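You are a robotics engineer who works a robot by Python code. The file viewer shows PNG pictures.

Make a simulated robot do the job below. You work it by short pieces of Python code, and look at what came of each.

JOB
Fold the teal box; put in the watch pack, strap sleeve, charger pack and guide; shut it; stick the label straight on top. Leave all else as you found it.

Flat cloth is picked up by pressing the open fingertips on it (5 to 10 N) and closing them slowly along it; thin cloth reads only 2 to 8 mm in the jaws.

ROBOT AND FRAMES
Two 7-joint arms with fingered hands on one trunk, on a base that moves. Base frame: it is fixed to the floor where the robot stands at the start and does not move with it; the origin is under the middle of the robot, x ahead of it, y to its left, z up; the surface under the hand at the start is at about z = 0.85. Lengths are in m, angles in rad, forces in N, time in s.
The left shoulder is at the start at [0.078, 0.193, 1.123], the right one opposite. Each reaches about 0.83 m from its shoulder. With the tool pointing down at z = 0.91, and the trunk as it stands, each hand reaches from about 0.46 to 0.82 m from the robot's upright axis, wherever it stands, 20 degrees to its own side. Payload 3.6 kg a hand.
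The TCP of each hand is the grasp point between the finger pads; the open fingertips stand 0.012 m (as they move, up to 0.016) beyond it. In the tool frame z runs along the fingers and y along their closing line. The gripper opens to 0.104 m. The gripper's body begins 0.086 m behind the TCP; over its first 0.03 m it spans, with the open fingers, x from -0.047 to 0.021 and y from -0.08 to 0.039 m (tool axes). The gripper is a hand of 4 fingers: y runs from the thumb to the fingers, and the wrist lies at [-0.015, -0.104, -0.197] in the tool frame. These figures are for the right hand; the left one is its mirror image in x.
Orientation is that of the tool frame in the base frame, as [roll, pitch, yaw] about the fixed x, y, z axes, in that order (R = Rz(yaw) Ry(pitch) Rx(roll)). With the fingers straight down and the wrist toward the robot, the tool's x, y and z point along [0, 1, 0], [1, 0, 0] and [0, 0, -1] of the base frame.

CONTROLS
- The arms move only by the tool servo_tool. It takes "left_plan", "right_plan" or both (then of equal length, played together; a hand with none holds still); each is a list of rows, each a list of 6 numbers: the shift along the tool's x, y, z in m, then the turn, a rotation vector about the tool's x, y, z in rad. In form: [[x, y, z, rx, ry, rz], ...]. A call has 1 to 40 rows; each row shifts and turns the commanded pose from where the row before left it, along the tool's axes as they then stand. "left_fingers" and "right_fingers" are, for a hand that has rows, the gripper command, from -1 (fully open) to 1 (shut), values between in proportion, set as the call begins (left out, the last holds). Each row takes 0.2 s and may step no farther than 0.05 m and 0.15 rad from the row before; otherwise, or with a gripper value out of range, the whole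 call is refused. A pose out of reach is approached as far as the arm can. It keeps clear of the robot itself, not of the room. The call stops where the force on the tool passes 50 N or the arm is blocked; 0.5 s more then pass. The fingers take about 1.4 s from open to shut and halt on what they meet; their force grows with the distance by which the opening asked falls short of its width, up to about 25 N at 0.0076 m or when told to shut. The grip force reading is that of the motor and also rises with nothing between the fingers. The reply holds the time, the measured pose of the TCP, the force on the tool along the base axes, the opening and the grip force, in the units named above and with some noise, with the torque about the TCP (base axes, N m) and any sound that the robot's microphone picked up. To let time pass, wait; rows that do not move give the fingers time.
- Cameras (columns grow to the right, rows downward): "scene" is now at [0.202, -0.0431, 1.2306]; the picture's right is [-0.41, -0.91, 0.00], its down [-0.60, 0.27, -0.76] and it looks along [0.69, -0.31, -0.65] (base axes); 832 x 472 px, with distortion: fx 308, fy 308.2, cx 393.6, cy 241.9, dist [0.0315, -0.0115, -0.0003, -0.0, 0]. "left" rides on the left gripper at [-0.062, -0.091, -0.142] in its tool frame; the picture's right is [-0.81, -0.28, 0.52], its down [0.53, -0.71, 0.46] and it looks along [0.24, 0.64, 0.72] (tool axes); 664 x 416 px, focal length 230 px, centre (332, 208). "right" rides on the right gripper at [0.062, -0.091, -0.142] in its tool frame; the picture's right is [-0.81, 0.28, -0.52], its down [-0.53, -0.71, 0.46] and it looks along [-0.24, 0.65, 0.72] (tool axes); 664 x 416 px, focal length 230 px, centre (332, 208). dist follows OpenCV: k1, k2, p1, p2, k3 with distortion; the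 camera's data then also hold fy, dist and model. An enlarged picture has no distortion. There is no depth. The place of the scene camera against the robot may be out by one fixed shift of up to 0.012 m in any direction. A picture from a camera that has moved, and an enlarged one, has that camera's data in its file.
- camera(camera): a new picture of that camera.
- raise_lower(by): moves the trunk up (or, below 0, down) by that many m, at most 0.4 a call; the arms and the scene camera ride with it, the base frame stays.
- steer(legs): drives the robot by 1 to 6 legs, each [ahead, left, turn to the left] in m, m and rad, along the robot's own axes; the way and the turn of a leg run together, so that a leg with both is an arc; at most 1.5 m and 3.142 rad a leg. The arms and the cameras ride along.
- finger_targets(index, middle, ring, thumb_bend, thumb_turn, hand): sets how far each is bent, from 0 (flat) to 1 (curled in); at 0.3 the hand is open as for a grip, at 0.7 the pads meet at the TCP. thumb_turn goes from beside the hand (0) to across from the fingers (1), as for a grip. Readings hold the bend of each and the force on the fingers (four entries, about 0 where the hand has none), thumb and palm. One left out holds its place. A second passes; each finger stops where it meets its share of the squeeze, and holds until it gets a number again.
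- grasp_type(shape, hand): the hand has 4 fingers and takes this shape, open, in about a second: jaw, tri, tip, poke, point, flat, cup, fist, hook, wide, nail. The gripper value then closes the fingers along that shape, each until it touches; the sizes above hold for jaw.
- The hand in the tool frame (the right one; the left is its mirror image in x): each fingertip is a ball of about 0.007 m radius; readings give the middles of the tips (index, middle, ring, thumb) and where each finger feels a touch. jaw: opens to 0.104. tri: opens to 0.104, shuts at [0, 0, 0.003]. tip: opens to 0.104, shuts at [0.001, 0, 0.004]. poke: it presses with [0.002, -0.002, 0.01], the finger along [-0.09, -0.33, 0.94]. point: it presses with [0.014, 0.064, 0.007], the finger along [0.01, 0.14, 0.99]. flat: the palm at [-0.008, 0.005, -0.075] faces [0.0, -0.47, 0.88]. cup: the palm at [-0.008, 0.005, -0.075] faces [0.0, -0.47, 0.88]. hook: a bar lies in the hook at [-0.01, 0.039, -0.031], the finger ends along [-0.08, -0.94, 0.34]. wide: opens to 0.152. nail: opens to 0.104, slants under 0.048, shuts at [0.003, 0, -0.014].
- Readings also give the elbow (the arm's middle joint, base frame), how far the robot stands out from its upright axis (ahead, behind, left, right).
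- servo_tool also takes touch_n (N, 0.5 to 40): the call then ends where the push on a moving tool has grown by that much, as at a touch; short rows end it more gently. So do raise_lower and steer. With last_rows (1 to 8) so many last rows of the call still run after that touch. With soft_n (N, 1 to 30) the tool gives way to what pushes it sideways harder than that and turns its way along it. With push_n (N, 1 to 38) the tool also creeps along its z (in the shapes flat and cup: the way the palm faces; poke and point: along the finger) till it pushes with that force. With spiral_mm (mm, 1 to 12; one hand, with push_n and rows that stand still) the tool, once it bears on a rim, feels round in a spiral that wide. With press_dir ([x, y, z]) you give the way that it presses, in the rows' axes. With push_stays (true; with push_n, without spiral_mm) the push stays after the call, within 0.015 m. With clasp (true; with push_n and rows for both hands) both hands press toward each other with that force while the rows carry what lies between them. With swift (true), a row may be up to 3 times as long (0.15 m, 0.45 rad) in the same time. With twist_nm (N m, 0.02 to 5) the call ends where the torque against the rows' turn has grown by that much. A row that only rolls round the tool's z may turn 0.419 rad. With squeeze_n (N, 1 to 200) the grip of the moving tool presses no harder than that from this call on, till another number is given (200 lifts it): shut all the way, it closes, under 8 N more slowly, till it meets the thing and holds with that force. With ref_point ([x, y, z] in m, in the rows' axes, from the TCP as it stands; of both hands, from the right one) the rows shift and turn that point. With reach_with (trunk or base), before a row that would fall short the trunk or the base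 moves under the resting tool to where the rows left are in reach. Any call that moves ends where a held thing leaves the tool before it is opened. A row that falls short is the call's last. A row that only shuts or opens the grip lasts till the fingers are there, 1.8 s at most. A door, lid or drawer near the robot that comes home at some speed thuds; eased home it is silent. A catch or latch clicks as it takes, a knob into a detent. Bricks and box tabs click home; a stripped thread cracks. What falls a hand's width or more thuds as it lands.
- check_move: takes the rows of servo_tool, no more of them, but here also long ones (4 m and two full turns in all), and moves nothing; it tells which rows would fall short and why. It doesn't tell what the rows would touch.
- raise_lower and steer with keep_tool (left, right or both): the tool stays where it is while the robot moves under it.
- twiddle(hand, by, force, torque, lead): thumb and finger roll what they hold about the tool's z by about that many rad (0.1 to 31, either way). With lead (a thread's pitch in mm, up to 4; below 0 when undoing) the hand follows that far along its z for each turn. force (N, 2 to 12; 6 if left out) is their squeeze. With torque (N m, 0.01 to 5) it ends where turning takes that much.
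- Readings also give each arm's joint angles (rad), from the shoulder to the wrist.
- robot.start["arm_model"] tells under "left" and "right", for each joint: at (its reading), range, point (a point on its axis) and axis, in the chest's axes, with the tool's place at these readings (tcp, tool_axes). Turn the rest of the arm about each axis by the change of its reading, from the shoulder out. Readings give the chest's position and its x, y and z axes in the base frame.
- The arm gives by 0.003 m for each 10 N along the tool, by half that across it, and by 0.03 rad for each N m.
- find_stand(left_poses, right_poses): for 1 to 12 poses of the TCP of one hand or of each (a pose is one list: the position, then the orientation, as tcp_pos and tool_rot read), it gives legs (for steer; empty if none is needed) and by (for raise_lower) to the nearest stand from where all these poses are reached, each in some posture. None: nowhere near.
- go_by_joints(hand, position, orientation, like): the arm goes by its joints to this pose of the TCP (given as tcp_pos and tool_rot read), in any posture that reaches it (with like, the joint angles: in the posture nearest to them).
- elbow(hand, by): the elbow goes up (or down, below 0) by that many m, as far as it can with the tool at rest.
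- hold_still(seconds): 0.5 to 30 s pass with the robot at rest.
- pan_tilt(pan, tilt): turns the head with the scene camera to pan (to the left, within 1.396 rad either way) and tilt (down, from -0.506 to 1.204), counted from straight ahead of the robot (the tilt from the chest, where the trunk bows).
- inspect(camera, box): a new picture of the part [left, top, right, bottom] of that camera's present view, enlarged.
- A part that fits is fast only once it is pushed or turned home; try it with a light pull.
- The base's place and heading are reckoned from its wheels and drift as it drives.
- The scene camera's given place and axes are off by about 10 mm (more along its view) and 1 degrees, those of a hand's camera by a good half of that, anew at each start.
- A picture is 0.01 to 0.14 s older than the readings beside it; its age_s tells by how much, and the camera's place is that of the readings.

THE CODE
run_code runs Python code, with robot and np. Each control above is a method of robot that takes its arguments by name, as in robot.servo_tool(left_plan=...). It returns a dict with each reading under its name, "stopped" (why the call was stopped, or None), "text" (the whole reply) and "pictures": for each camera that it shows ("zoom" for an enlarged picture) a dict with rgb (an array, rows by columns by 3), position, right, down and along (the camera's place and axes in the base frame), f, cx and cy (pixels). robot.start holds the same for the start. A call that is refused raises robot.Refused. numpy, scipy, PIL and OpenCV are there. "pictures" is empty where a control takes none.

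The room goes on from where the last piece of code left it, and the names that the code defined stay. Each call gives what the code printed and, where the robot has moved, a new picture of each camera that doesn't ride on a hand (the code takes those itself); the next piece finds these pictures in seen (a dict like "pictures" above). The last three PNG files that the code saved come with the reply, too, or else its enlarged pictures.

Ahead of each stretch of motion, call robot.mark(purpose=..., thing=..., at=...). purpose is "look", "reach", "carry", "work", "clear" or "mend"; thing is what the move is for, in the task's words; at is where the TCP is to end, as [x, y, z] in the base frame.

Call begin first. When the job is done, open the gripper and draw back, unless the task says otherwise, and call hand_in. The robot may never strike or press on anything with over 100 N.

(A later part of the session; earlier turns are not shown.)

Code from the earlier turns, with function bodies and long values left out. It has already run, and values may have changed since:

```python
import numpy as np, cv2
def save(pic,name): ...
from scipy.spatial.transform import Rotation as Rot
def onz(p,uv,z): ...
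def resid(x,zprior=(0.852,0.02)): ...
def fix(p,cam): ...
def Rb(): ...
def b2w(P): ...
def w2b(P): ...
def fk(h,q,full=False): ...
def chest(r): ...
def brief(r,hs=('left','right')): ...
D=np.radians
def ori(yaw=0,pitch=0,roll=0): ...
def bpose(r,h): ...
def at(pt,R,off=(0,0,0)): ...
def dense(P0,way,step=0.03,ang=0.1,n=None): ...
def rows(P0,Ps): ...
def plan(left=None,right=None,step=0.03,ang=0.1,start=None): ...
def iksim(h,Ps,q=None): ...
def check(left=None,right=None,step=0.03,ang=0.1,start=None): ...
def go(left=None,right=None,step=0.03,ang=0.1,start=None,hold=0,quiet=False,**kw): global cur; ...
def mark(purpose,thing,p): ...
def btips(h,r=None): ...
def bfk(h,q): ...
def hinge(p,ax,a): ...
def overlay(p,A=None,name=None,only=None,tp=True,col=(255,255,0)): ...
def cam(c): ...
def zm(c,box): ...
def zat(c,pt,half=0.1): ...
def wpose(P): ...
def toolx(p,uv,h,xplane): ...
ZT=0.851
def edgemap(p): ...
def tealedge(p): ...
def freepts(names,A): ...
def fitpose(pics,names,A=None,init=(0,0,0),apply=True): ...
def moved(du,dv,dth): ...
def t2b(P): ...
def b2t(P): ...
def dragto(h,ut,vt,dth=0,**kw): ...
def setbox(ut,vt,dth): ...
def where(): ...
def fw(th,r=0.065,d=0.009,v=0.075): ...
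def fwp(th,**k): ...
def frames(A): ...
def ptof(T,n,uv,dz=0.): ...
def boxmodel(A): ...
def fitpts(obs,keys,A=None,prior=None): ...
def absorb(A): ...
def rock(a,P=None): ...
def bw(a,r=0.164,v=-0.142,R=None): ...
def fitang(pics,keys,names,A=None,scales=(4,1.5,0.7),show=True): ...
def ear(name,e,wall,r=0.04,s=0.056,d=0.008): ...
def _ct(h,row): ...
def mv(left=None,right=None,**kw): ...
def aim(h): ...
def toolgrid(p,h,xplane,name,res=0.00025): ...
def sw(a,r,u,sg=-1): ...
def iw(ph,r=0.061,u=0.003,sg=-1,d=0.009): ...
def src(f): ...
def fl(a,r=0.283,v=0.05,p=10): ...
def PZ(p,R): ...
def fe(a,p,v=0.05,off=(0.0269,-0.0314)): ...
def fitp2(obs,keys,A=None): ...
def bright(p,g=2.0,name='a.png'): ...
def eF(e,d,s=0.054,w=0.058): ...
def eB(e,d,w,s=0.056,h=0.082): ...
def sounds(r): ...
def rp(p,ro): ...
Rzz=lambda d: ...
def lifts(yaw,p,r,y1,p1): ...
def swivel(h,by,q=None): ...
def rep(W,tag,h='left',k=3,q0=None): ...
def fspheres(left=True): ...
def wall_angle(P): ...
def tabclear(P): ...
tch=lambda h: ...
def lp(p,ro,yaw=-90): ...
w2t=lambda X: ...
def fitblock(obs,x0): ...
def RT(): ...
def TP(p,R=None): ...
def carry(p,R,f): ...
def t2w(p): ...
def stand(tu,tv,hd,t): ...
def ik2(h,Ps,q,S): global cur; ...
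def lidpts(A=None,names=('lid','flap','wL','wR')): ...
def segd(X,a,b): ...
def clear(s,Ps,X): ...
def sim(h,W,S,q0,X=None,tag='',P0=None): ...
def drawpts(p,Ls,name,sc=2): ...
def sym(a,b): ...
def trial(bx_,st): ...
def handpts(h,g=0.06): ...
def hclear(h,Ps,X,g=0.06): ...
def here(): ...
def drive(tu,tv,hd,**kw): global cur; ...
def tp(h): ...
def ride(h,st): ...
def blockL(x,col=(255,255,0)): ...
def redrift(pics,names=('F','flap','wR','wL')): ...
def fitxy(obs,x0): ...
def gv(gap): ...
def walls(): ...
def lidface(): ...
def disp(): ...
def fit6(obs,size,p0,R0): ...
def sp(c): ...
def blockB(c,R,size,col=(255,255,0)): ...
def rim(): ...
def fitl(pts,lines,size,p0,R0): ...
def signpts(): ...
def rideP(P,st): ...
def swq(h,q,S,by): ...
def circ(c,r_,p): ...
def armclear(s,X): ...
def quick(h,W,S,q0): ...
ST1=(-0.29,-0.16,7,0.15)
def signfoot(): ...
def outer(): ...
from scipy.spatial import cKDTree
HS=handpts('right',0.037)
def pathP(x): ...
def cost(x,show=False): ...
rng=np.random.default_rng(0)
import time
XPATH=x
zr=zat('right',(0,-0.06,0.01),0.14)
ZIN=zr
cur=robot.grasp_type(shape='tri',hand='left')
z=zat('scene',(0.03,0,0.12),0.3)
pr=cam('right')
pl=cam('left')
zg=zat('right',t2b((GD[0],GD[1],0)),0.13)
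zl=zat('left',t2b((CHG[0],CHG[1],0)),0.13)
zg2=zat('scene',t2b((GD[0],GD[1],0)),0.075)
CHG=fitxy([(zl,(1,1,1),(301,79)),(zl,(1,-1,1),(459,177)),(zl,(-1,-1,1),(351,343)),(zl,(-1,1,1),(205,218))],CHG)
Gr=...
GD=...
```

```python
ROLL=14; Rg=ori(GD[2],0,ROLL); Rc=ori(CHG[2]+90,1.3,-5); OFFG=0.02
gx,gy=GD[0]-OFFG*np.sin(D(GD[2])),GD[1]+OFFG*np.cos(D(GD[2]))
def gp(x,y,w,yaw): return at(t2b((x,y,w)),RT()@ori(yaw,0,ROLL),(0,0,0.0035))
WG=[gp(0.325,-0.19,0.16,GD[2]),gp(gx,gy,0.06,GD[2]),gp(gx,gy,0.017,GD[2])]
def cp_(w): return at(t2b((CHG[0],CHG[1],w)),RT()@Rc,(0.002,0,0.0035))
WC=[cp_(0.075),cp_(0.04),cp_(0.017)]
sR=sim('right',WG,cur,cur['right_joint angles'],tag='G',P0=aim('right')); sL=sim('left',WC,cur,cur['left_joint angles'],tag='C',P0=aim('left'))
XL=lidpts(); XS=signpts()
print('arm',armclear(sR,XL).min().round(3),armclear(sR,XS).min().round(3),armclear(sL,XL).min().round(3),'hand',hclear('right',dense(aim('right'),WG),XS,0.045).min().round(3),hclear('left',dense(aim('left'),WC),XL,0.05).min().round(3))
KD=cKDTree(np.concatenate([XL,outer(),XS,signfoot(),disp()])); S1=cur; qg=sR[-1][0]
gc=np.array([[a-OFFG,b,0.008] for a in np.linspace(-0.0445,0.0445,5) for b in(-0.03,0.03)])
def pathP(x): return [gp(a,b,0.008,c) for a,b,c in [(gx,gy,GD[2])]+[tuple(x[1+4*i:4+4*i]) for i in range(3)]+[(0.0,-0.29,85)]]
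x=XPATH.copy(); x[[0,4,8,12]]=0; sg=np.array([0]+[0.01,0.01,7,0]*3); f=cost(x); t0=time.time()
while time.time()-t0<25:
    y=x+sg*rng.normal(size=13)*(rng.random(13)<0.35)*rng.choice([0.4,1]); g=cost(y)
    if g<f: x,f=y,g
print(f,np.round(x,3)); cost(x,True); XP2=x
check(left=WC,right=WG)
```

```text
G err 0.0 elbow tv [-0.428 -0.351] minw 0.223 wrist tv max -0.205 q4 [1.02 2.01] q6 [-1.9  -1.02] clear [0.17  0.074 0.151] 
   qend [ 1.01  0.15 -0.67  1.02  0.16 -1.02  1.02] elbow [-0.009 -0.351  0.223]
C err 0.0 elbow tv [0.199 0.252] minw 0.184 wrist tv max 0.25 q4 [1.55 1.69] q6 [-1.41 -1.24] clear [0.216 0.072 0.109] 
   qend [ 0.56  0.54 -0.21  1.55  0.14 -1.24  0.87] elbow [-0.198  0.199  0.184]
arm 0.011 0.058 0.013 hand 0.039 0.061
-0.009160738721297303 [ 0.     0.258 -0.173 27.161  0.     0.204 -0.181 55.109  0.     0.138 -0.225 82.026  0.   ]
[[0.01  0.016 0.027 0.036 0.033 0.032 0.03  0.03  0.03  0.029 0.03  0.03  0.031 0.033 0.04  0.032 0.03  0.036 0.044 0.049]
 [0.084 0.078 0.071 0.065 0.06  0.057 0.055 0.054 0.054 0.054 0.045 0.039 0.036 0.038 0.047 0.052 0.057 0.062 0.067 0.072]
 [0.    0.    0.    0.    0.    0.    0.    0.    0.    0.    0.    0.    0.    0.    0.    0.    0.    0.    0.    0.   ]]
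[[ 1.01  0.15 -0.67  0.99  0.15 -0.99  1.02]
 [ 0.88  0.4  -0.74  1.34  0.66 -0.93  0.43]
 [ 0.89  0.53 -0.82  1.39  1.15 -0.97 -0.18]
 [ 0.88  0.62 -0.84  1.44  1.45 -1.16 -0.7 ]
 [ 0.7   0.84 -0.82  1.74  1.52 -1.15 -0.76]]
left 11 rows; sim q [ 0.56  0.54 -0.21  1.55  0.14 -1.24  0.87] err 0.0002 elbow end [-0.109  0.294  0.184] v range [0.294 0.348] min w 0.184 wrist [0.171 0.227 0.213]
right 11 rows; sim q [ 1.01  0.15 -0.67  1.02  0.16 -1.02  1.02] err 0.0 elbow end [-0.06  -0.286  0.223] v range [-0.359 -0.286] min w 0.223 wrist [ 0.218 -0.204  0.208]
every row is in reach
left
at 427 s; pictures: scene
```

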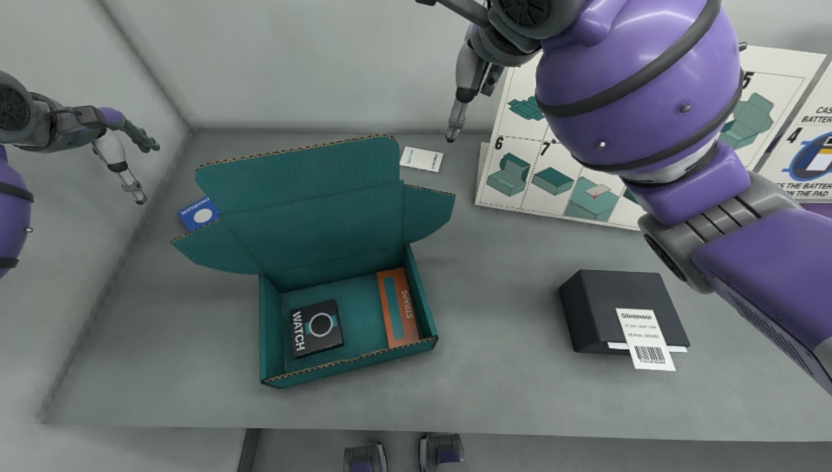

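```python
mark('reach','charger pack',WC[-1][0]); r=mv(left=WC,right=WG,left_fingers=gv(0.09),right_fingers=-0.5)
print(np.round([b2t(x) for x in btips('left')],4)); print(np.round([b2t(x) for x in btips('right')],4),cur['right_fingertips'])
zg=zat('right',t2b((GD[0],GD[1],0)),0.1); drawpts(zg,blockL(GD),'g.png',1); zl=zat('left',t2b((CHG[0],CHG[1],0)),0.11); drawpts(zl,blockL(CHG),'l.png',1)
```

```text
left tcp(b) [0.2805 0.2513 0.0196] F(b) [-0.7 -0.3 -0.4] gap 0.0904 ff [0.0, 0.0, 0.0, 0.0, 0.0, 0.0] elbow(b) [-0.111  0.293  0.184] q [0.555, 0.529, -0.197, 1.555, 0.136, -1.246, 0.867]
right tcp(b) [ 0.3371 -0.2001  0.0217] F(b) [ 0.2 -0.3  0.9] gap 0.0757 ff [0.0, 0.0, 0.0, 0.1, 0.0, 0.1] elbow(b) [-0.06  -0.294  0.224] q [1.023, 0.19, -0.737, 1.042, 0.208, -1.021, 1.063]
[[0.2323 0.282  0.0174]
 [0.2209 0.2951 0.0163]
 [0.1624 0.268  0.0728]
 [0.152  0.2152 0.0162]]
[[ 0.4004 -0.1821  0.0177]
 [ 0.3464 -0.1902  0.065 ]
 [ 0.3393 -0.2064  0.0689]
 [ 0.31   -0.1589  0.0186]] [[-0.0001, 0.0466, 0.004], [-0.0091, -0.0038, -0.047], [-0.0251, -0.0067, -0.055], [0.0001, -0.0467, 0.0033]]
at 429 s; pictures: scene, g.png, l.png
```

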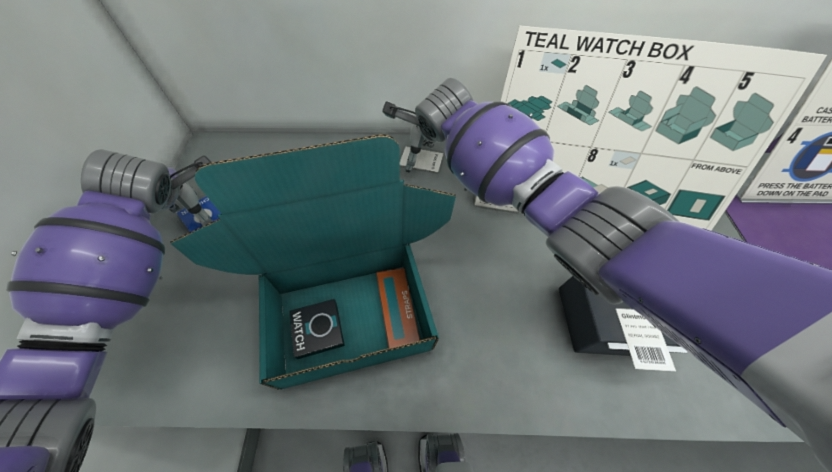

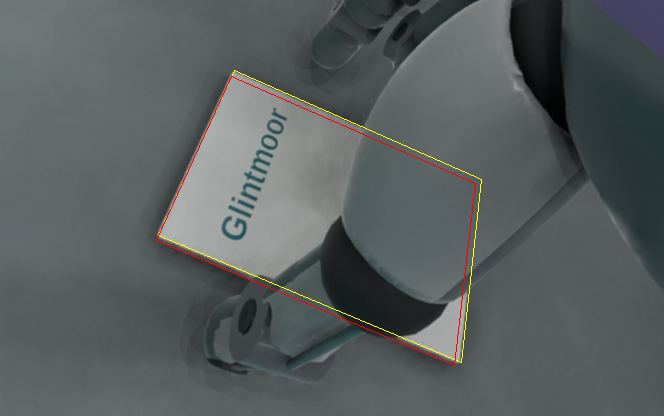

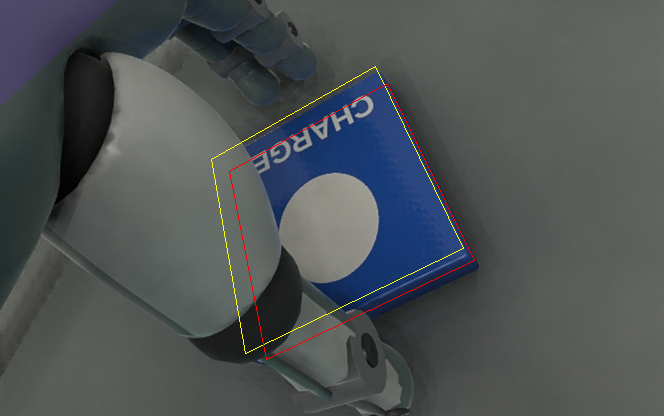

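```python
aL=aim('left'); aR=aim('right')
r=mv(left=[(aL[0]+[0,0,-0.004],aL[1]),(aL[0]+[0,0,-0.008],aL[1])],right=[(aR[0]+[0,0,-0.004],aR[1]),(aR[0]+[0,0,-0.008],aR[1])],hold=4,push_n=3)
print(np.round([b2t(x) for x in btips('left')],4),tch('left')); print(np.round([b2t(x) for x in btips('right')],4),tch('right'))
```

```text
left tcp(b) [0.2813 0.2521 0.0093] F(b) [-0.8  0.3  4.9] gap 0.0902 ff [0.0, 2.4, 0.1, 0.0, 2.1, 0.0] elbow(b) [-0.11   0.292  0.181] q [0.55, 0.518, -0.202, 1.527, 0.12, -1.213, 0.873]
right tcp(b) [ 0.3379 -0.2002  0.0101] F(b) [-0.2 -1.2  3.8] gap 0.0757 ff [0.6, 0.1, 0.0, 0.0, 2.8, 0.0] elbow(b) [-0.059 -0.293  0.227] q [1.021, 0.175, -0.737, 0.998, 0.201, -0.986, 1.063]
[[0.2329 0.283  0.0073]
 [0.2214 0.2961 0.0062]
 [0.1629 0.2689 0.0625]
 [0.1526 0.2162 0.0057]] [None, [0.0133, 0.054, 0.0122], None, [0.0025, -0.056, 0.0098]]
[[ 0.4012 -0.1819  0.006 ]
 [ 0.3473 -0.1903  0.0534]
 [ 0.3402 -0.2065  0.0572]
 [ 0.3108 -0.1589  0.0071]] [[-0.0056, 0.0499, 0.0095], None, None, [-0.006, -0.0514, 0.0098]]
at 431 s; pictures: scene
```

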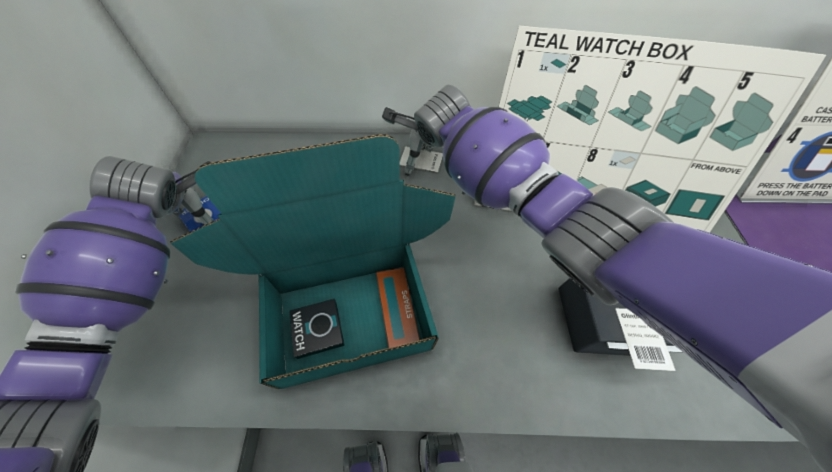

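```python
cur=robot.servo_tool(left_plan=[[0.]*6]*10,right_plan=[[0.]*6]*10,left_fingers=1,right_fingers=1,squeeze_n=5,push_n=4); brief(cur,['left','right'])
print(np.round([b2t(x) for x in btips('left')],4),cur['left_fingertips'],tch('left')); print(np.round([b2t(x) for x in btips('right')],4),cur['right_fingertips'],tch('right'))
zg=zat('right',t2b((GD[0],GD[1],0)),0.08); drawpts(zg,blockL(GD),'g.png',1); zl=zat('left',t2b((CHG[0],CHG[1],0)),0.11); drawpts(zl,blockL(CHG),'l.png',1); zs=zat('scene',t2b((GD[0],GD[1],0)),0.075); save(zs,'s.png')
```

```text
left tcp(b) [0.2801 0.2521 0.0102] F(b) [-1.6 -1.5  2.6] gap 0.0655 ff [1.9, 3.3, 0.0, 0.1, 6.7, 0.0] elbow(b) [-0.111  0.289  0.181] q [0.55, 0.52, -0.201, 1.531, 0.127, -1.22, 0.871]
right tcp(b) [ 0.3389 -0.2002  0.0088] F(b) [ 1.  -0.2  0.2] gap 0.0102 ff [0.1, 0.0, 0.0, 0.1, 0.0, 0.0] elbow(b) [-0.057 -0.287  0.224] q [1.018, 0.175, -0.738, 1.0, 0.195, -0.983, 1.066]
[[0.2235 0.2745 0.0081]
 [0.2117 0.286  0.0055]
 [0.1621 0.2691 0.0698]
 [0.1583 0.2237 0.0062]] [[-0.0083, 0.0396, 0.0037], [0.0083, 0.0391, 0.0048], [0.025, -0.0069, -0.0622], [0.0007, -0.0426, 0.003]] [[-0.0081, 0.0334, 0.0042], [0.0098, 0.0357, 0.0056], None, [0.0017, -0.0402, 0.0061]]
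[[ 0.3661 -0.173   0.0223]
 [ 0.3482 -0.1899  0.0521]
 [ 0.3411 -0.2061  0.056 ]
 [ 0.3415 -0.1693  0.0242]] [[0.0038, 0.0094, -0.013], [-0.0091, -0.0038, -0.047], [-0.0251, -0.0067, -0.055], [0.0018, -0.0153, -0.0154]] None
at 433 s; pictures: scene, g.png, l.png, s.png
```

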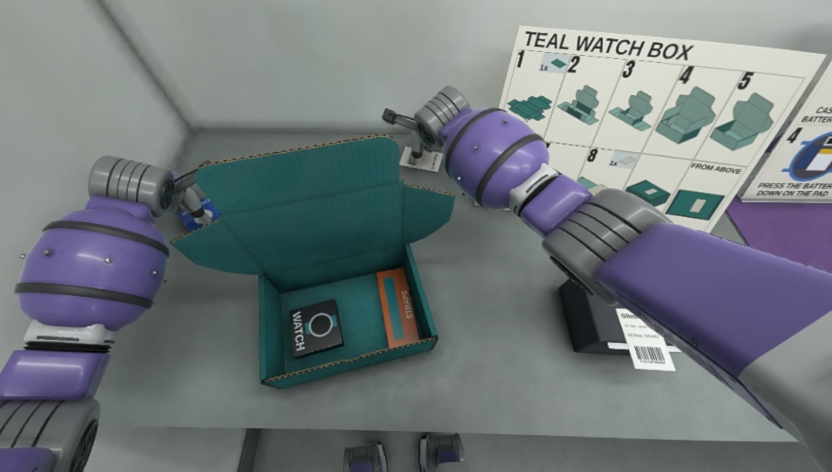

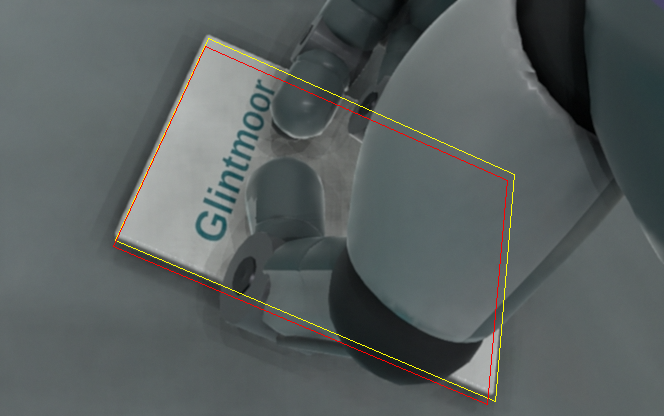

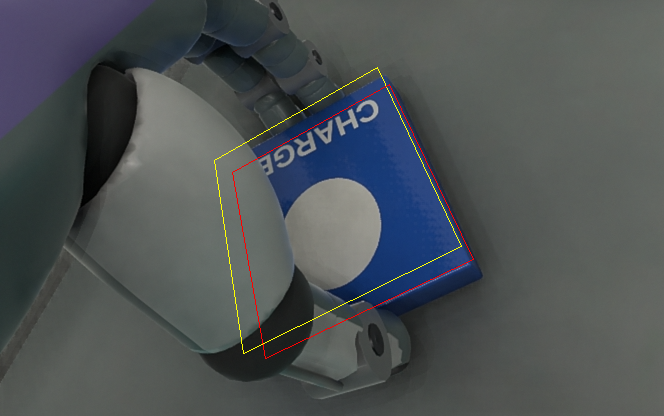

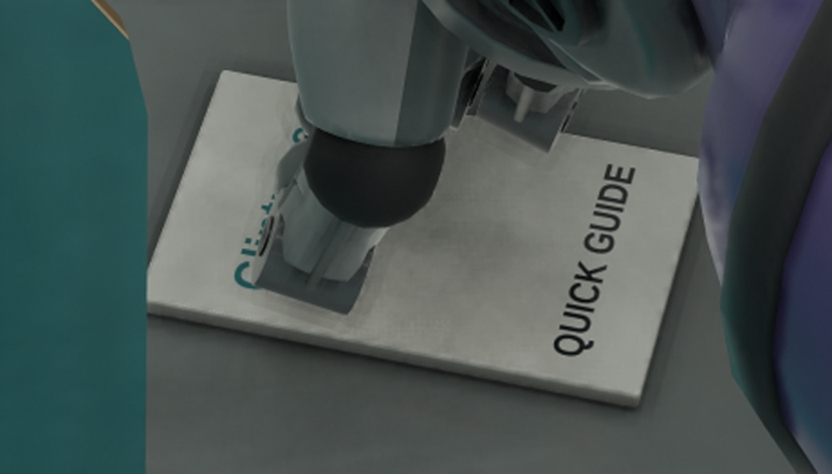

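```python
aL=aim('left'); aR=aim('right'); print(np.round(aL[0],4),np.round(aR[0],4))
WL=[aL,aL,(aL[0]+[0,0,0.008],aL[1]),(aL[0]+[0,0,0.04],aL[1]),TP((0.19,0.262,0.125),ori(14,1.3,-5))]
mark('mend','guide',aR[0]+[0,0,0.011]); r=mv(left=WL,right=[(aR[0]+[0,0,0.011],aR[1])],squeeze_n=11); print(cur['left_fingertips'],tch('left'))
cur=robot.grasp_type(shape='tip',hand='right'); print(cur['right_fingertips'],cur['right_finger_gap'],np.round([b2t(x) for x in btips('right')],4))
zl=zat('left',bpose(cur,'left')[0],0.11); save(zl,'l.png'); zg=zat('right',t2b((GD[0],GD[1],0)),0.1); drawpts(zg,blockL(GD),'g.png',1)
```

```text
[0.2803 0.2518 0.01  ] [ 0.338  -0.1992  0.0084]
left tcp(b) [0.2828 0.2608 0.1266] F(b) [ 0.6 -0.6 -0.6] gap 0.0643 ff [5.5, 5.4, 0.0, 0.0, 10.9, 0.0] elbow(b) [-0.098  0.352  0.233] q [0.644, 0.761, -0.131, 1.662, 0.698, -1.274, 0.314]
right tcp(b) [ 0.3385 -0.1995  0.0191] F(b) [-0.  -0.8 -0.4] gap 0.0 ff [0.0, 0.1, 0.0, 0.0, 0.1, 0.0] elbow(b) [-0.059 -0.292  0.227] q [1.025, 0.182, -0.733, 1.03, 0.202, -1.014, 1.061]
[[-0.0088, 0.0377, 0.0041], [0.0084, 0.0386, 0.0041], [0.0248, -0.0045, -0.0649], [-0.0003, -0.0415, 0.0031]] [[-0.0089, 0.0339, 0.0038], [0.009, 0.0339, 0.0038], None, [0.0, -0.0358, 0.003]]
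[[0.0015, 0.0577, 0.0022], [-0.0092, -0.0042, -0.0484], [-0.0251, -0.007, -0.057], [0.0012, -0.0552, 0.0027]] 0.0915 [[ 0.4127 -0.1828  0.0173]
 [ 0.3472 -0.1896  0.0639]
 [ 0.3401 -0.2059  0.0683]
 [ 0.3033 -0.1551  0.017 ]]
at 437 s; pictures: scene, l.png, g.png
```

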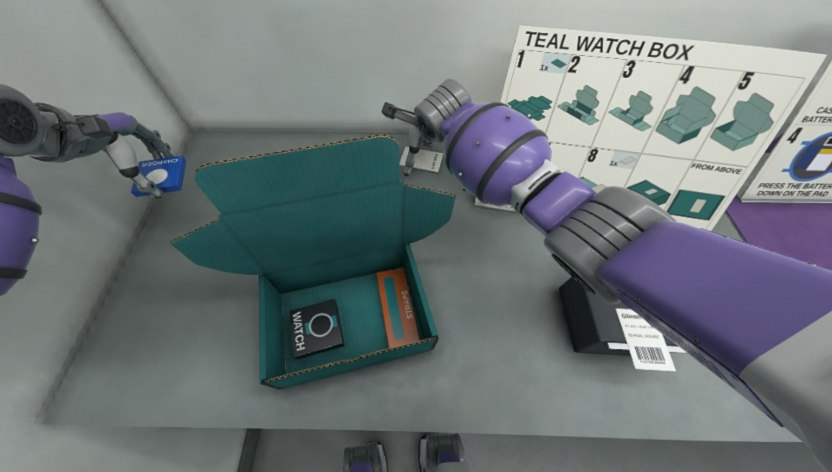

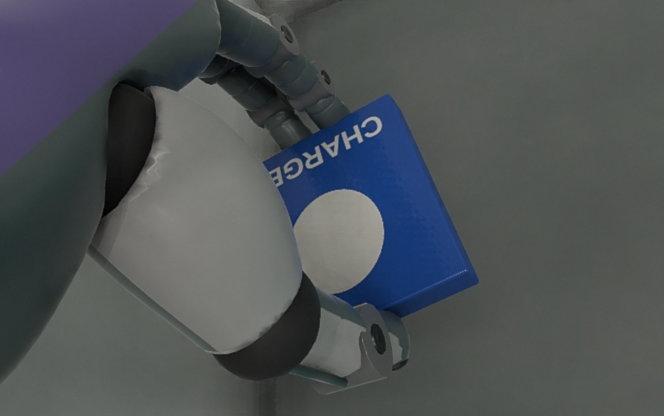

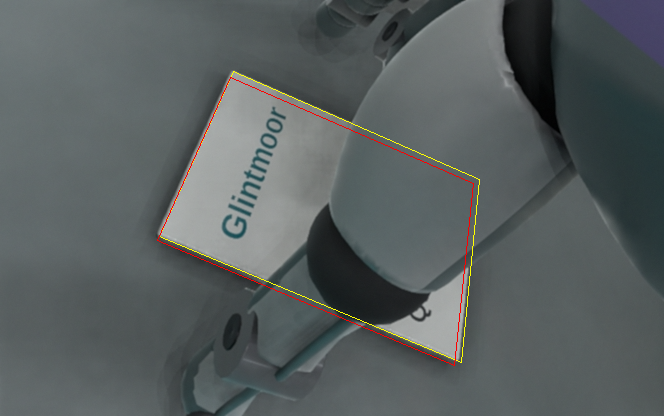

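```python
P=gp(gx,gy,0.011,GD[2]); mark('reach','guide',gp(gx,gy,0.006,GD[2])[0])
r=mv(right=[P],step=0.002,hold=1,right_fingers=gv(0.068),squeeze_n=5); print(cur['right_fingertips'],cur['right_finger_gap'])
tips=np.array(cur['right_fingertips']); 
if tips[0,1]-tips[3,1]>0.076:
    aR=aim('right'); r=mv(right=[(aR[0]+[0,0,-0.003],aR[1])],hold=5,push_n=6)
print(np.round([b2t(x) for x in btips('right')],4),cur['right_fingertips'],tch('right'))
zg=zat('right',t2b((GD[0],GD[1],0)),0.08); drawpts(zg,blockL(GD),'g.png',1)
```

```text
right tcp(b) [ 0.3404 -0.2002  0.0146] F(b) [ 0.5 -0.4 -1. ] gap 0.0673 ff [0.1, 0.0, 0.0, 0.2, 0.0, 0.1] elbow(b) [-0.056 -0.289  0.229] q [1.03, 0.169, -0.735, 1.004, 0.187, -1.007, 1.07]
[[0.0002, 0.0391, 0.004], [-0.0092, -0.0042, -0.0484], [-0.0242, -0.0068, -0.056], [0.0003, -0.0419, 0.0029]] 0.0673
right tcp(b) [ 0.3397 -0.2001  0.0101] F(b) [ 0.1 -0.4  5.5] gap 0.0664 ff [0.1, 0.1, 0.1, 0.0, 6.6, 0.0] elbow(b) [-0.057 -0.288  0.225] q [1.028, 0.166, -0.733, 0.981, 0.192, -0.986, 1.063]
Traceback (most recent call last):
  File "code213", line 6, in <module>
    print(np.round([b2t(x) for x in btips('right')],4),cur['right_fingertips'],tch('right'))
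                                    ~~~~~^^^^^^^^^
  File "code16", line 62, in btips
    def btips(h,r=None): return w2b(tips(r or cur,h))
                                    ~~~~^^^^^^^^^^^^
TypeError: 'numpy.ndarray' object is not callable
at 440 s; pictures: scene
```

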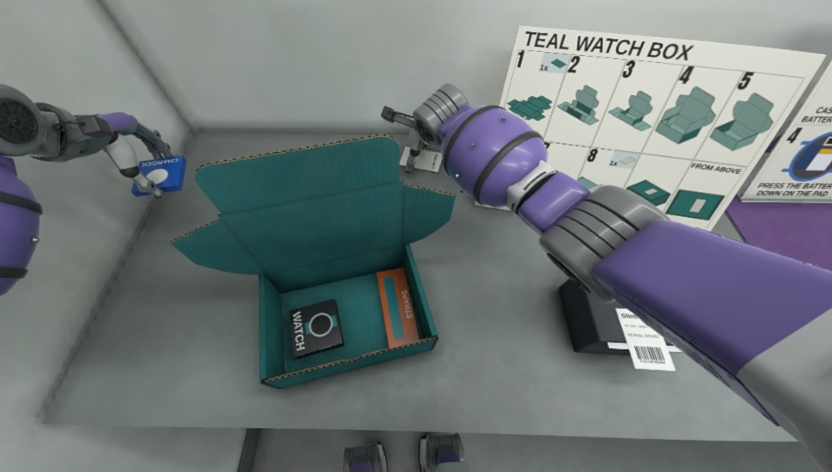

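```python
def tips(r,h):
    R=Rot.from_euler('xyz',r[h+'_tool_rot']).as_matrix(); return np.array(r[h+'_tcp_pos'])+np.array(r[h+'_fingertips'])@R.T
print(np.round([b2t(x) for x in btips('right')],4),cur['right_fingertips'],tch('right'))
zg=zat('right',t2b((GD[0],GD[1],0)),0.08); drawpts(zg,blockL(GD),'g.png',1)
```

```text
[[ 0.397  -0.1791  0.0074]
 [ 0.3487 -0.1899  0.054 ]
 [ 0.342  -0.206   0.0571]
 [ 0.3173 -0.1592  0.0075]] [[0.0012, 0.0403, 0.0029], [-0.0096, -0.0039, -0.0476], [-0.0256, -0.0064, -0.0548], [0.0003, -0.0419, 0.0029]] [None, None, None, [-0.0049, -0.0459, 0.0114]]
at 440 s; pictures: g.png
```

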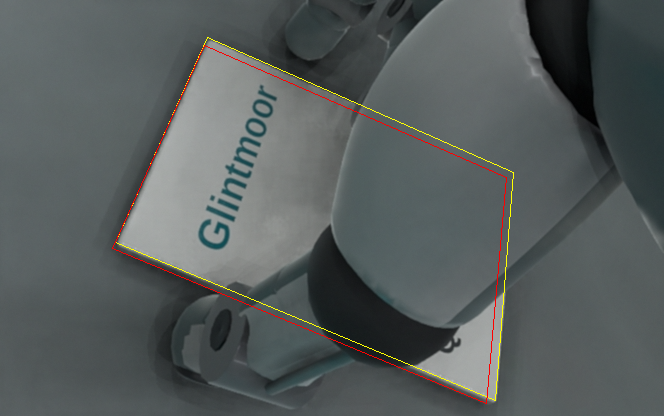

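```python
PIT=-1.8
def Rgd(yaw): return RT()@ori(yaw,PIT,ROLL)
aR=aim('right'); th_=np.array([0,-0.042,0.008]); P=at(aR[0]+aR[1]@th_,Rgd(GD[2]),th_)
r=mv(right=[P],hold=3,push_n=6); print(tch('right'))
cur=robot.servo_tool(right_plan=[[0.]*6]*6,right_fingers=gv(0.053),squeeze_n=3,push_n=6); brief(cur,['right'])
print(np.round([b2t(x) for x in btips('right')],4),cur['right_fingertips'],tch('right'))
zg=zat('right',t2b((GD[0],GD[1],0)),0.08); drawpts(zg,blockL(GD),'g.png',1)
```

```text
right tcp(b) [ 0.3414 -0.2001  0.0114] F(b) [-0.9 -0.2  6.1] gap 0.0689 ff [6.1, 0.1, 0.0, 0.1, 0.0, 0.0] elbow(b) [-0.051 -0.286  0.233] q [1.042, 0.159, -0.731, 0.958, 0.209, -0.988, 1.044]
[[-0.0055, 0.0444, 0.0106], None, None, None]
right tcp(b) [ 0.3429 -0.1991  0.0102] F(b) [1.9 0.4 6.1] gap 0.0537 ff [5.9, 0.0, 0.0, 0.0, 0.9, 0.1] elbow(b) [-0.049 -0.285  0.228] q [1.045, 0.157, -0.73, 0.951, 0.211, -0.983, 1.04]
[[ 0.3962 -0.1775  0.0058]
 [ 0.352  -0.1887  0.0596]
 [ 0.3456 -0.2055  0.0639]
 [ 0.3294 -0.1609  0.0081]] [[-0.0002, 0.0369, 0.0039], [-0.0087, -0.004, -0.053], [-0.025, -0.0061, -0.0614], [-0.0004, -0.032, 0.0026]] [[-0.0054, 0.0381, 0.0101], None, None, [-0.0015, -0.0268, 0.0079]]
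at 444 s; pictures: scene, g.png
```

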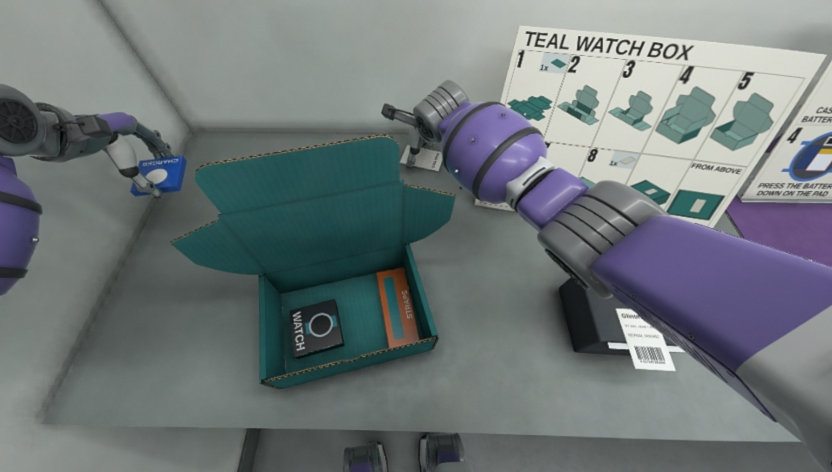

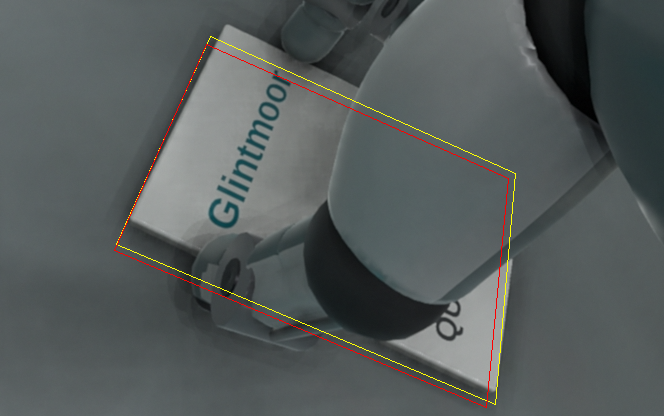

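```python
MID=np.array([0,0.0025,0.0035])
def slideW(pts):
    a=aim('right'); w_=(a[0]+a[1]@MID)[2]; return [at(t2b((x_,y_,w_)),Rgd(yw),MID) for x_,y_,yw in pts]
mark('carry','guide',t2b((-0.184,-0.3,0.01)))
r=mv(right=slideW([(0.33,-0.168,-8),(0.258,-0.173,27)]),step=0.015,ang=0.08,push_n=4)
print(np.round([b2t(x) for x in btips('right')],4),cur['right_fingertips'],tch('right'))
zg=zat('right',bpose(cur,'right')[0],0.08); save(zg,'g.png')
```

```text
STOPPED: stopped in row 8 (right hand): the held thing left the tool; the commanded pose is now the measured one
right tcp(b) [ 0.2822 -0.1872  0.0111] F(b) [-0.3 -0.8  0. ] gap 0.0519 ff [0.1, 0.0, 0.0, 0.0, 0.3, 0.0] elbow(b) [-0.094 -0.342  0.21 ] q [0.918, 0.353, -0.754, 1.283, 0.522, -0.979, 0.661]
[[ 0.3303 -0.1669  0.0068]
 [ 0.2994 -0.1925  0.0546]
 [ 0.2985 -0.2107  0.0584]
 [ 0.2653 -0.1765  0.0097]] [[0.0001, 0.0323, 0.0034], [-0.0088, -0.0034, -0.047], [-0.0253, -0.007, -0.055], [0.0, -0.0335, 0.0025]] [None, None, None, [-0.002, -0.0341, 0.0097]]
at 446 s; pictures: scene, g.png
```

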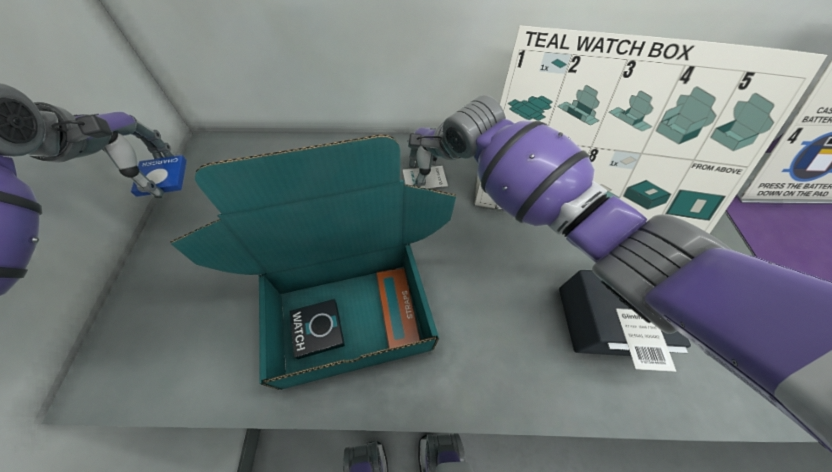

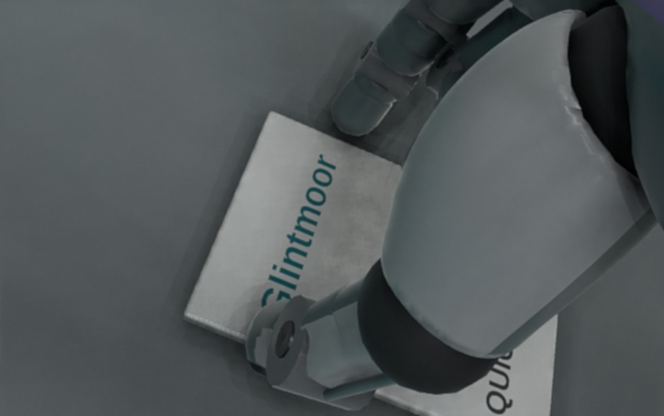

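```python
def guide2(p,a,b,hh=0.0035):
    "guide pose (table) from its far-left and near-left top corners"
    A_=w2t(onz(p,a,ZT+hh))[:2]; B_=w2t(onz(p,b,ZT+hh))[:2]; d=(A_-B_)/np.linalg.norm(A_-B_); c=(A_+B_)/2+np.array([d[1],-d[0]])*0.0445
    print('width',round(np.linalg.norm(A_-B_),4)); return np.array([c[0],c[1],np.degrees(np.arctan2(d[1],d[0])),0.059,0.089,0.0035])
G=guide2(zg,(271,111),(185,317)); print(np.round(G,4),tp('right')); drawpts(zg,blockL(G),'g.png',1)
def ingd(G,X): a=D(G[2]); return (np.array(X)[:2]-G[:2])@np.array([[np.cos(a),-np.sin(a)],[np.sin(a),np.cos(a)]])
print([np.round(ingd(G,b2t(x)),4) for x in btips('right')[[0,3]]])
```

```text
width 0.059
[ 0.297  -0.1945  8.7582  0.059   0.089   0.0035] (array([ 0.2986, -0.1723,  0.0111]), np.float64(8.1), 'elbow', array([-0.028, -0.415,  0.21 ]))
[array([0.0372, 0.0222]), array([-0.0286,  0.0227])]
at 446 s; pictures: g.png
```

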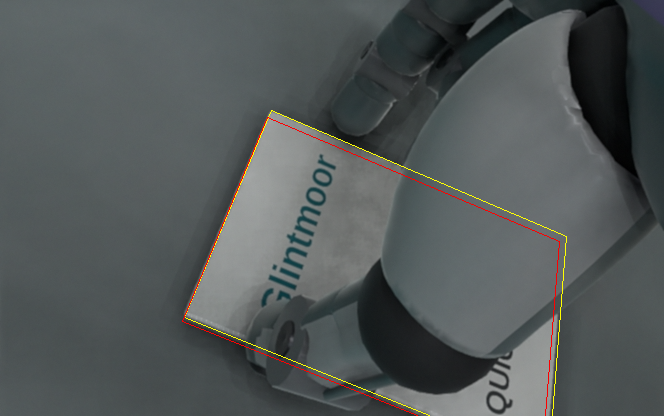

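```python
a=aim('right'); W=slideW([(0.258,-0.175,27),(0.204,-0.183,55)]); W=[(p+[0,0,-0.002],R) for p,R in W]
r=mv(right=[(a[0]+[0,0,-0.002],a[1])]*3+W,step=0.012,ang=0.07,push_n=7)
print(np.round([b2t(x) for x in btips('right')],4),cur['right_fingertips'],tch('right'))
zg=zat('right',bpose(cur,'right')[0],0.08); save(zg,'g.png')
```

```text
right tcp(b) [ 0.1883 -0.1769  0.0122] F(b) [1.7 0.2 4.5] gap 0.0535 ff [3.9, 0.1, 0.0, 0.0, 0.6, 0.0] elbow(b) [-0.117 -0.39   0.224] q [0.908, 0.541, -0.834, 1.386, 1.232, -1.021, -0.319]
[[ 0.2247 -0.1552  0.0076]
 [ 0.2198 -0.1996  0.0589]
 [ 0.2328 -0.2122  0.0628]
 [ 0.1866 -0.21    0.0097]] [[0.0001, 0.036, 0.0041], [-0.0085, -0.0041, -0.0501], [-0.0249, -0.0071, -0.0581], [0.0003, -0.0308, 0.0032]] [[-0.0045, 0.0371, 0.0102], None, None, [-0.0024, -0.0283, 0.009]]
at 450 s; pictures: scene, g.png
```

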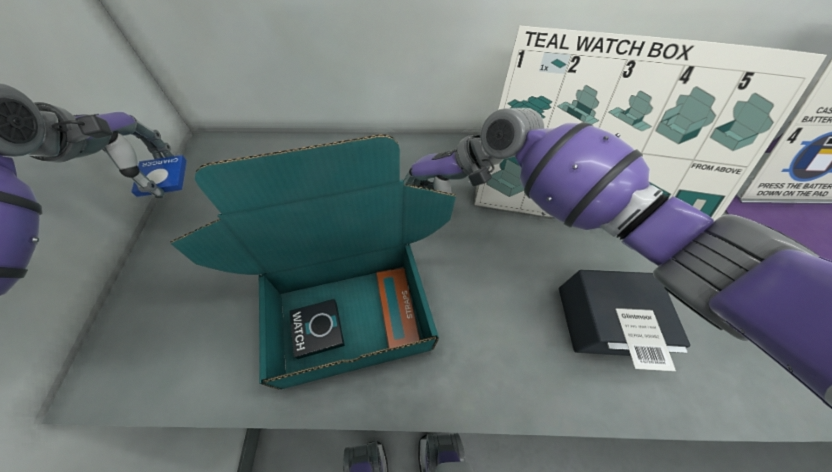

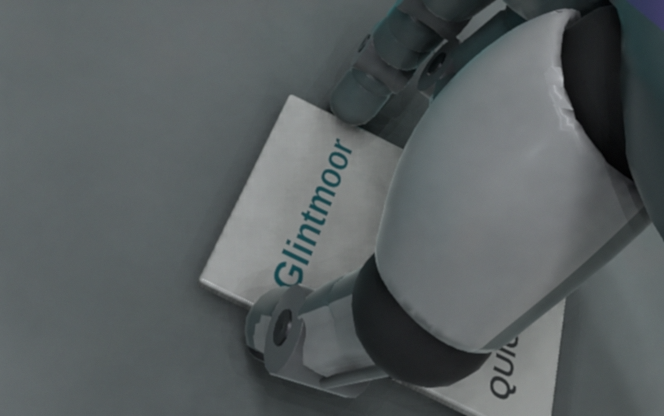

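```python
G=guide2(zg,(290,95),(199,282)); print(np.round(G,4),tp('right')); print([np.round(ingd(G,b2t(x)),4) for x in btips('right')[[0,3]]])
def lane(pts,show=True):
    W=slideW(pts); P0=aim('right'); Ps=dense(P0,W,0.03,0.15); s=iksim('right',Ps); c=[]
    for (p,R),a in zip(Ps,s):
        el,wr=a[1][3],a[1][5]; ax=(el-wr)/np.linalg.norm(el-wr)
        Q=np.vstack([p+HS[:,:3]@R.T,wr+ax*0.112,wr+ax*0.05,wr+ax*0.19,el]); rr=np.r_[HS[:,3],0.066,0.045,0.045,0.062]; rr[len(HS)-1]=0.043
        Gp=p+gc@R.T; Gp[:,2]=0.003; c.append([(KD.query(Q)[0]-rr).min(),KD.query(Gp)[0].min(),a[2],a[0][3],a[0][5],b2t(el)[1]])
    print(np.round(np.array(c).T,3))
lane([(0.17,-0.215,58),(0.13,-0.262,62),(0.08,-0.29,55),(0.0,-0.30,40)])
lane([(0.17,-0.22,55),(0.13,-0.27,50),(0.08,-0.30,35),(0.0,-0.31,20)])
```

```text
width 0.0589
[ 0.2251 -0.1975 52.4345  0.059   0.089   0.0035] (array([ 0.2051, -0.1853,  0.0122]), np.float64(55.1), 'elbow', array([-0.039, -0.467,  0.224]))
[array([0.0333, 0.0261]), array([-0.0334,  0.0229])]
[[ 0.032  0.037  0.04   0.042  0.048  0.067  0.054  0.049  0.047  0.046]
 [ 0.032  0.022  0.027  0.036  0.034  0.049  0.071  0.067  0.051  0.046]
 [ 0.     0.     0.     0.     0.     0.     0.     0.     0.     0.   ]
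 [ 1.458  1.526  1.577  1.622  1.664  1.788  1.899  2.021  2.132  2.231]
 [-1.028 -1.036 -1.035 -1.032 -1.026 -0.951 -0.865 -0.77  -0.69  -0.636]
 [-0.486 -0.504 -0.519 -0.534 -0.548 -0.571 -0.593 -0.608 -0.621 -0.631]]
[[ 0.032  0.035  0.036  0.039  0.044  0.052  0.049  0.045  0.041  0.038]
 [ 0.029  0.021  0.032  0.025  0.026  0.05   0.064  0.043  0.038  0.035]
 [ 0.     0.     0.     0.     0.     0.     0.     0.     0.     0.   ]
 [ 1.474  1.556  1.632  1.7    1.762  1.907  2.033  2.142  2.239  2.325]
 [-1.017 -1.012 -0.986 -0.955 -0.918 -0.825 -0.747 -0.721 -0.722 -0.742]
 [-0.489 -0.51  -0.528 -0.546 -0.563 -0.587 -0.606 -0.616 -0.623 -0.627]]
at 450 s; pictures: scene
```

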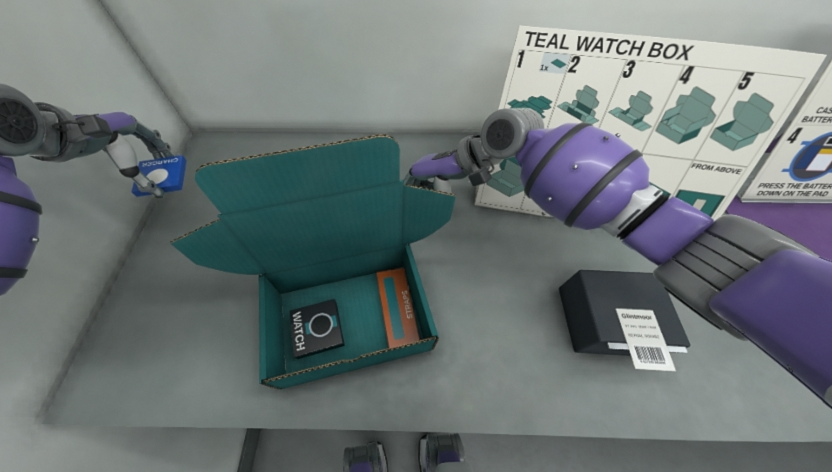

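```python
PIT=-1.5
r=mv(right=slideW([(0.168,-0.213,58),(0.125,-0.262,60),(0.07,-0.288,62)]),step=0.013,ang=0.07,push_n=6,push_stays=True)
print(np.round([b2t(x) for x in btips('right')],4),cur['right_fingertips'],tch('right'))
zg=zat('right',bpose(cur,'right')[0],0.08); save(zg,'g.png')
```

```text
right tcp(b) [ 0.0321 -0.2467  0.0116] F(b) [0.3 0.3 2.2] gap 0.0516 ff [1.4, 0.0, 0.1, 0.1, 0.5, 0.0] elbow(b) [-0.24  -0.486  0.258] q [0.538, 0.995, -0.728, 1.888, 1.391, -0.93, -0.401]
[[ 0.0854 -0.26    0.0062]
 [ 0.0882 -0.3033  0.0567]
 [ 0.1023 -0.3137  0.0608]
 [ 0.0554 -0.3181  0.0096]] [[0.0005, 0.0346, 0.0045], [-0.0093, -0.004, -0.0488], [-0.0251, -0.0068, -0.057], [0.0003, -0.0308, 0.0032]] [[-0.0039, 0.0348, 0.0093], None, None, [-0.0016, -0.0306, 0.01]]
at 453 s; pictures: scene, g.png
```

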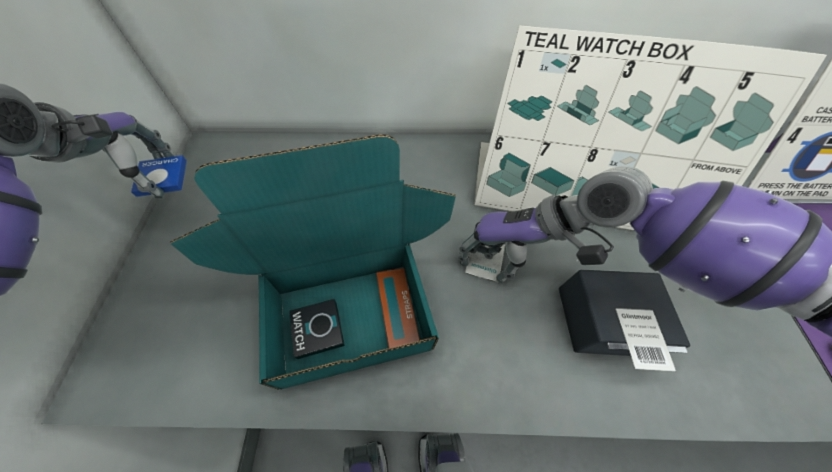

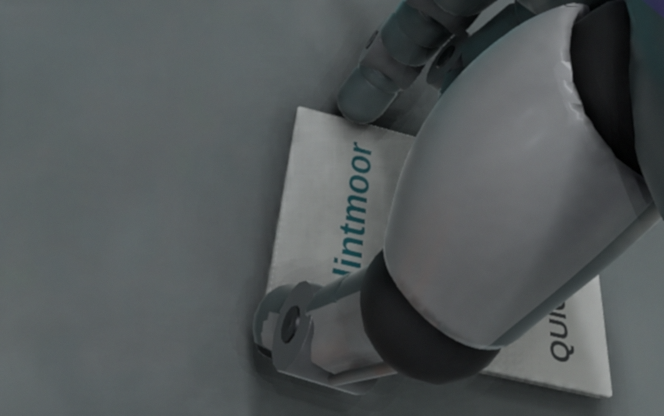

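```python
A_=w2t(onz(zg,(297,107),ZT+0.0035))[:2]; B_=w2t(onz(zg,(612,395),ZT+0.0035))[:2]; d=A_-B_; print(np.linalg.norm(d),np.hypot(0.059,0.089))
G=np.array([*(A_+B_)/2,np.degrees(np.arctan2(d[1],d[0])-np.arctan2(0.089,0.059)),0.059,0.089,0.0035]); print(np.round(G,4),tp('right')); print([np.round(ingd(G,b2t(x)),4) for x in btips('right')[[0,3]]])
drawpts(zg,blockL(G),'g.png',1); zs=zat('scene',t2b((G[0],G[1],0)),0.08); drawpts(zs,blockL(G),'s.png',1)
```

```text
0.10659804032851727 0.1067801479676817
[ 0.1029 -0.2988 73.0266  0.059   0.089   0.0035] (array([ 0.0707, -0.2913,  0.0116]), np.float64(62.2), 'elbow', array([-0.134, -0.589,  0.258]))
[array([0.032, 0.028]), array([-0.0323,  0.0397])]
at 453 s; pictures: g.png, s.png
```

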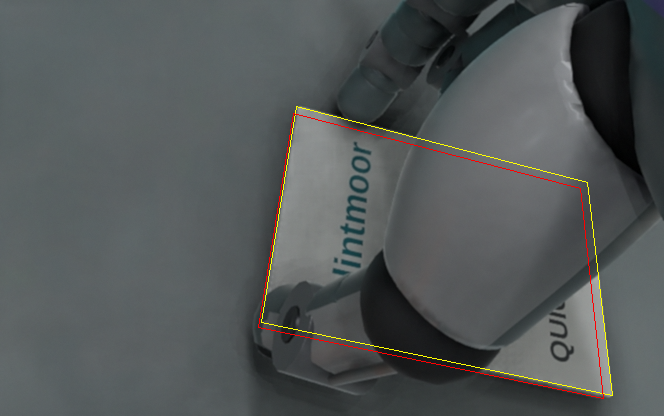

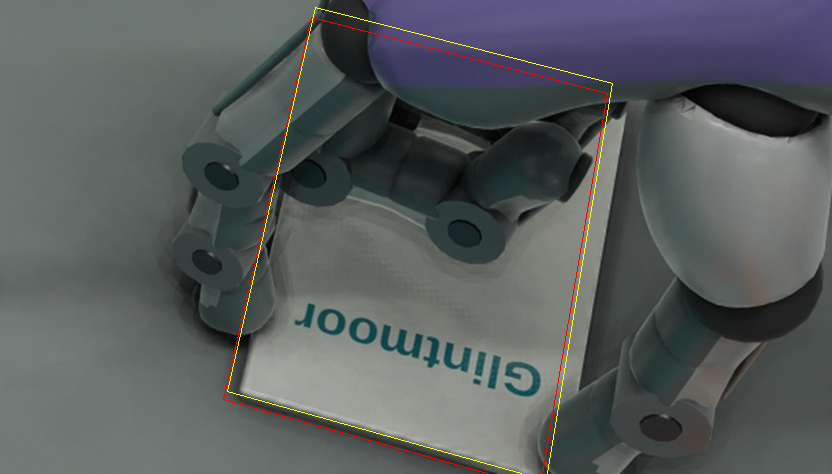

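```python
PIT=-2.0; a=aim('right'); print(np.round(a[0],4))
def ong(G,off): return G[0]-off*np.sin(D(G[2])),G[1]+off*np.cos(D(G[2]))
x_,y_=ong(G,0.008); P=at(t2b((x_,y_,0.0105)),Rgd(G[2]),(0,0,0.0035))
mark('mend','guide',P[0]); u0=(a[0]+[0,0,0.003],a[1])
r=mv(right=[u0,u0,u0,P],step=0.012,ang=0.07,right_fingers=gv(0.068))
a=aim('right'); r=mv(right=[(a[0]+[0,0,-0.003],a[1])],hold=3,push_n=6); print(tch('right'))
cur=robot.servo_tool(right_plan=[[0.]*6]*6,right_fingers=gv(0.049),squeeze_n=3,push_n=6,push_stays=True); brief(cur,['right'])
print(np.round([b2t(x) for x in btips('right')],4),cur['right_fingertips'],tch('right'))
zg=zat('right',bpose(cur,'right')[0],0.08); drawpts(zg,blockL(G),'g.png',1)
```

```text
[ 0.0314 -0.246   0.012 ]
right tcp(b) [ 0.0556 -0.2576  0.0134] F(b) [ 0.1 -0.5 -1.4] gap 0.0642 ff [0.1, 0.0, 0.0, 0.0, 0.1, 0.0] elbow(b) [-0.208 -0.47   0.254] q [0.677, 0.906, -0.754, 1.709, 1.518, -1.114, -0.684]
right tcp(b) [ 0.0558 -0.2573  0.0122] F(b) [-1.1 -2.7  8.6] gap 0.0698 ff [8.7, 0.0, 0.1, 0.0, 0.0, 0.0] elbow(b) [-0.207 -0.473  0.251] q [0.668, 0.904, -0.749, 1.702, 1.525, -1.103, -0.7]
[[-0.0048, 0.0432, 0.0104], None, None, None]
right tcp(b) [ 0.0563 -0.2549  0.0118] F(b) [1.7 1.8 6.2] gap 0.0485 ff [5.4, 0.0, 0.0, 0.0, 1.4, 0.1] elbow(b) [-0.207 -0.47   0.249] q [0.672, 0.901, -0.752, 1.705, 1.518, -1.107, -0.691]
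[[ 0.1042 -0.2624  0.0066]
 [ 0.1154 -0.3016  0.0579]
 [ 0.131  -0.3095  0.0622]
 [ 0.0868 -0.3223  0.0097]] [[-0.0002, 0.0321, 0.0043], [-0.0091, -0.004, -0.0496], [-0.0248, -0.0074, -0.0578], [0.0003, -0.0304, 0.0032]] [[-0.0048, 0.0337, 0.0107], None, None, [-0.0021, -0.031, 0.0104]]
at 458 s; pictures: scene, g.png
```

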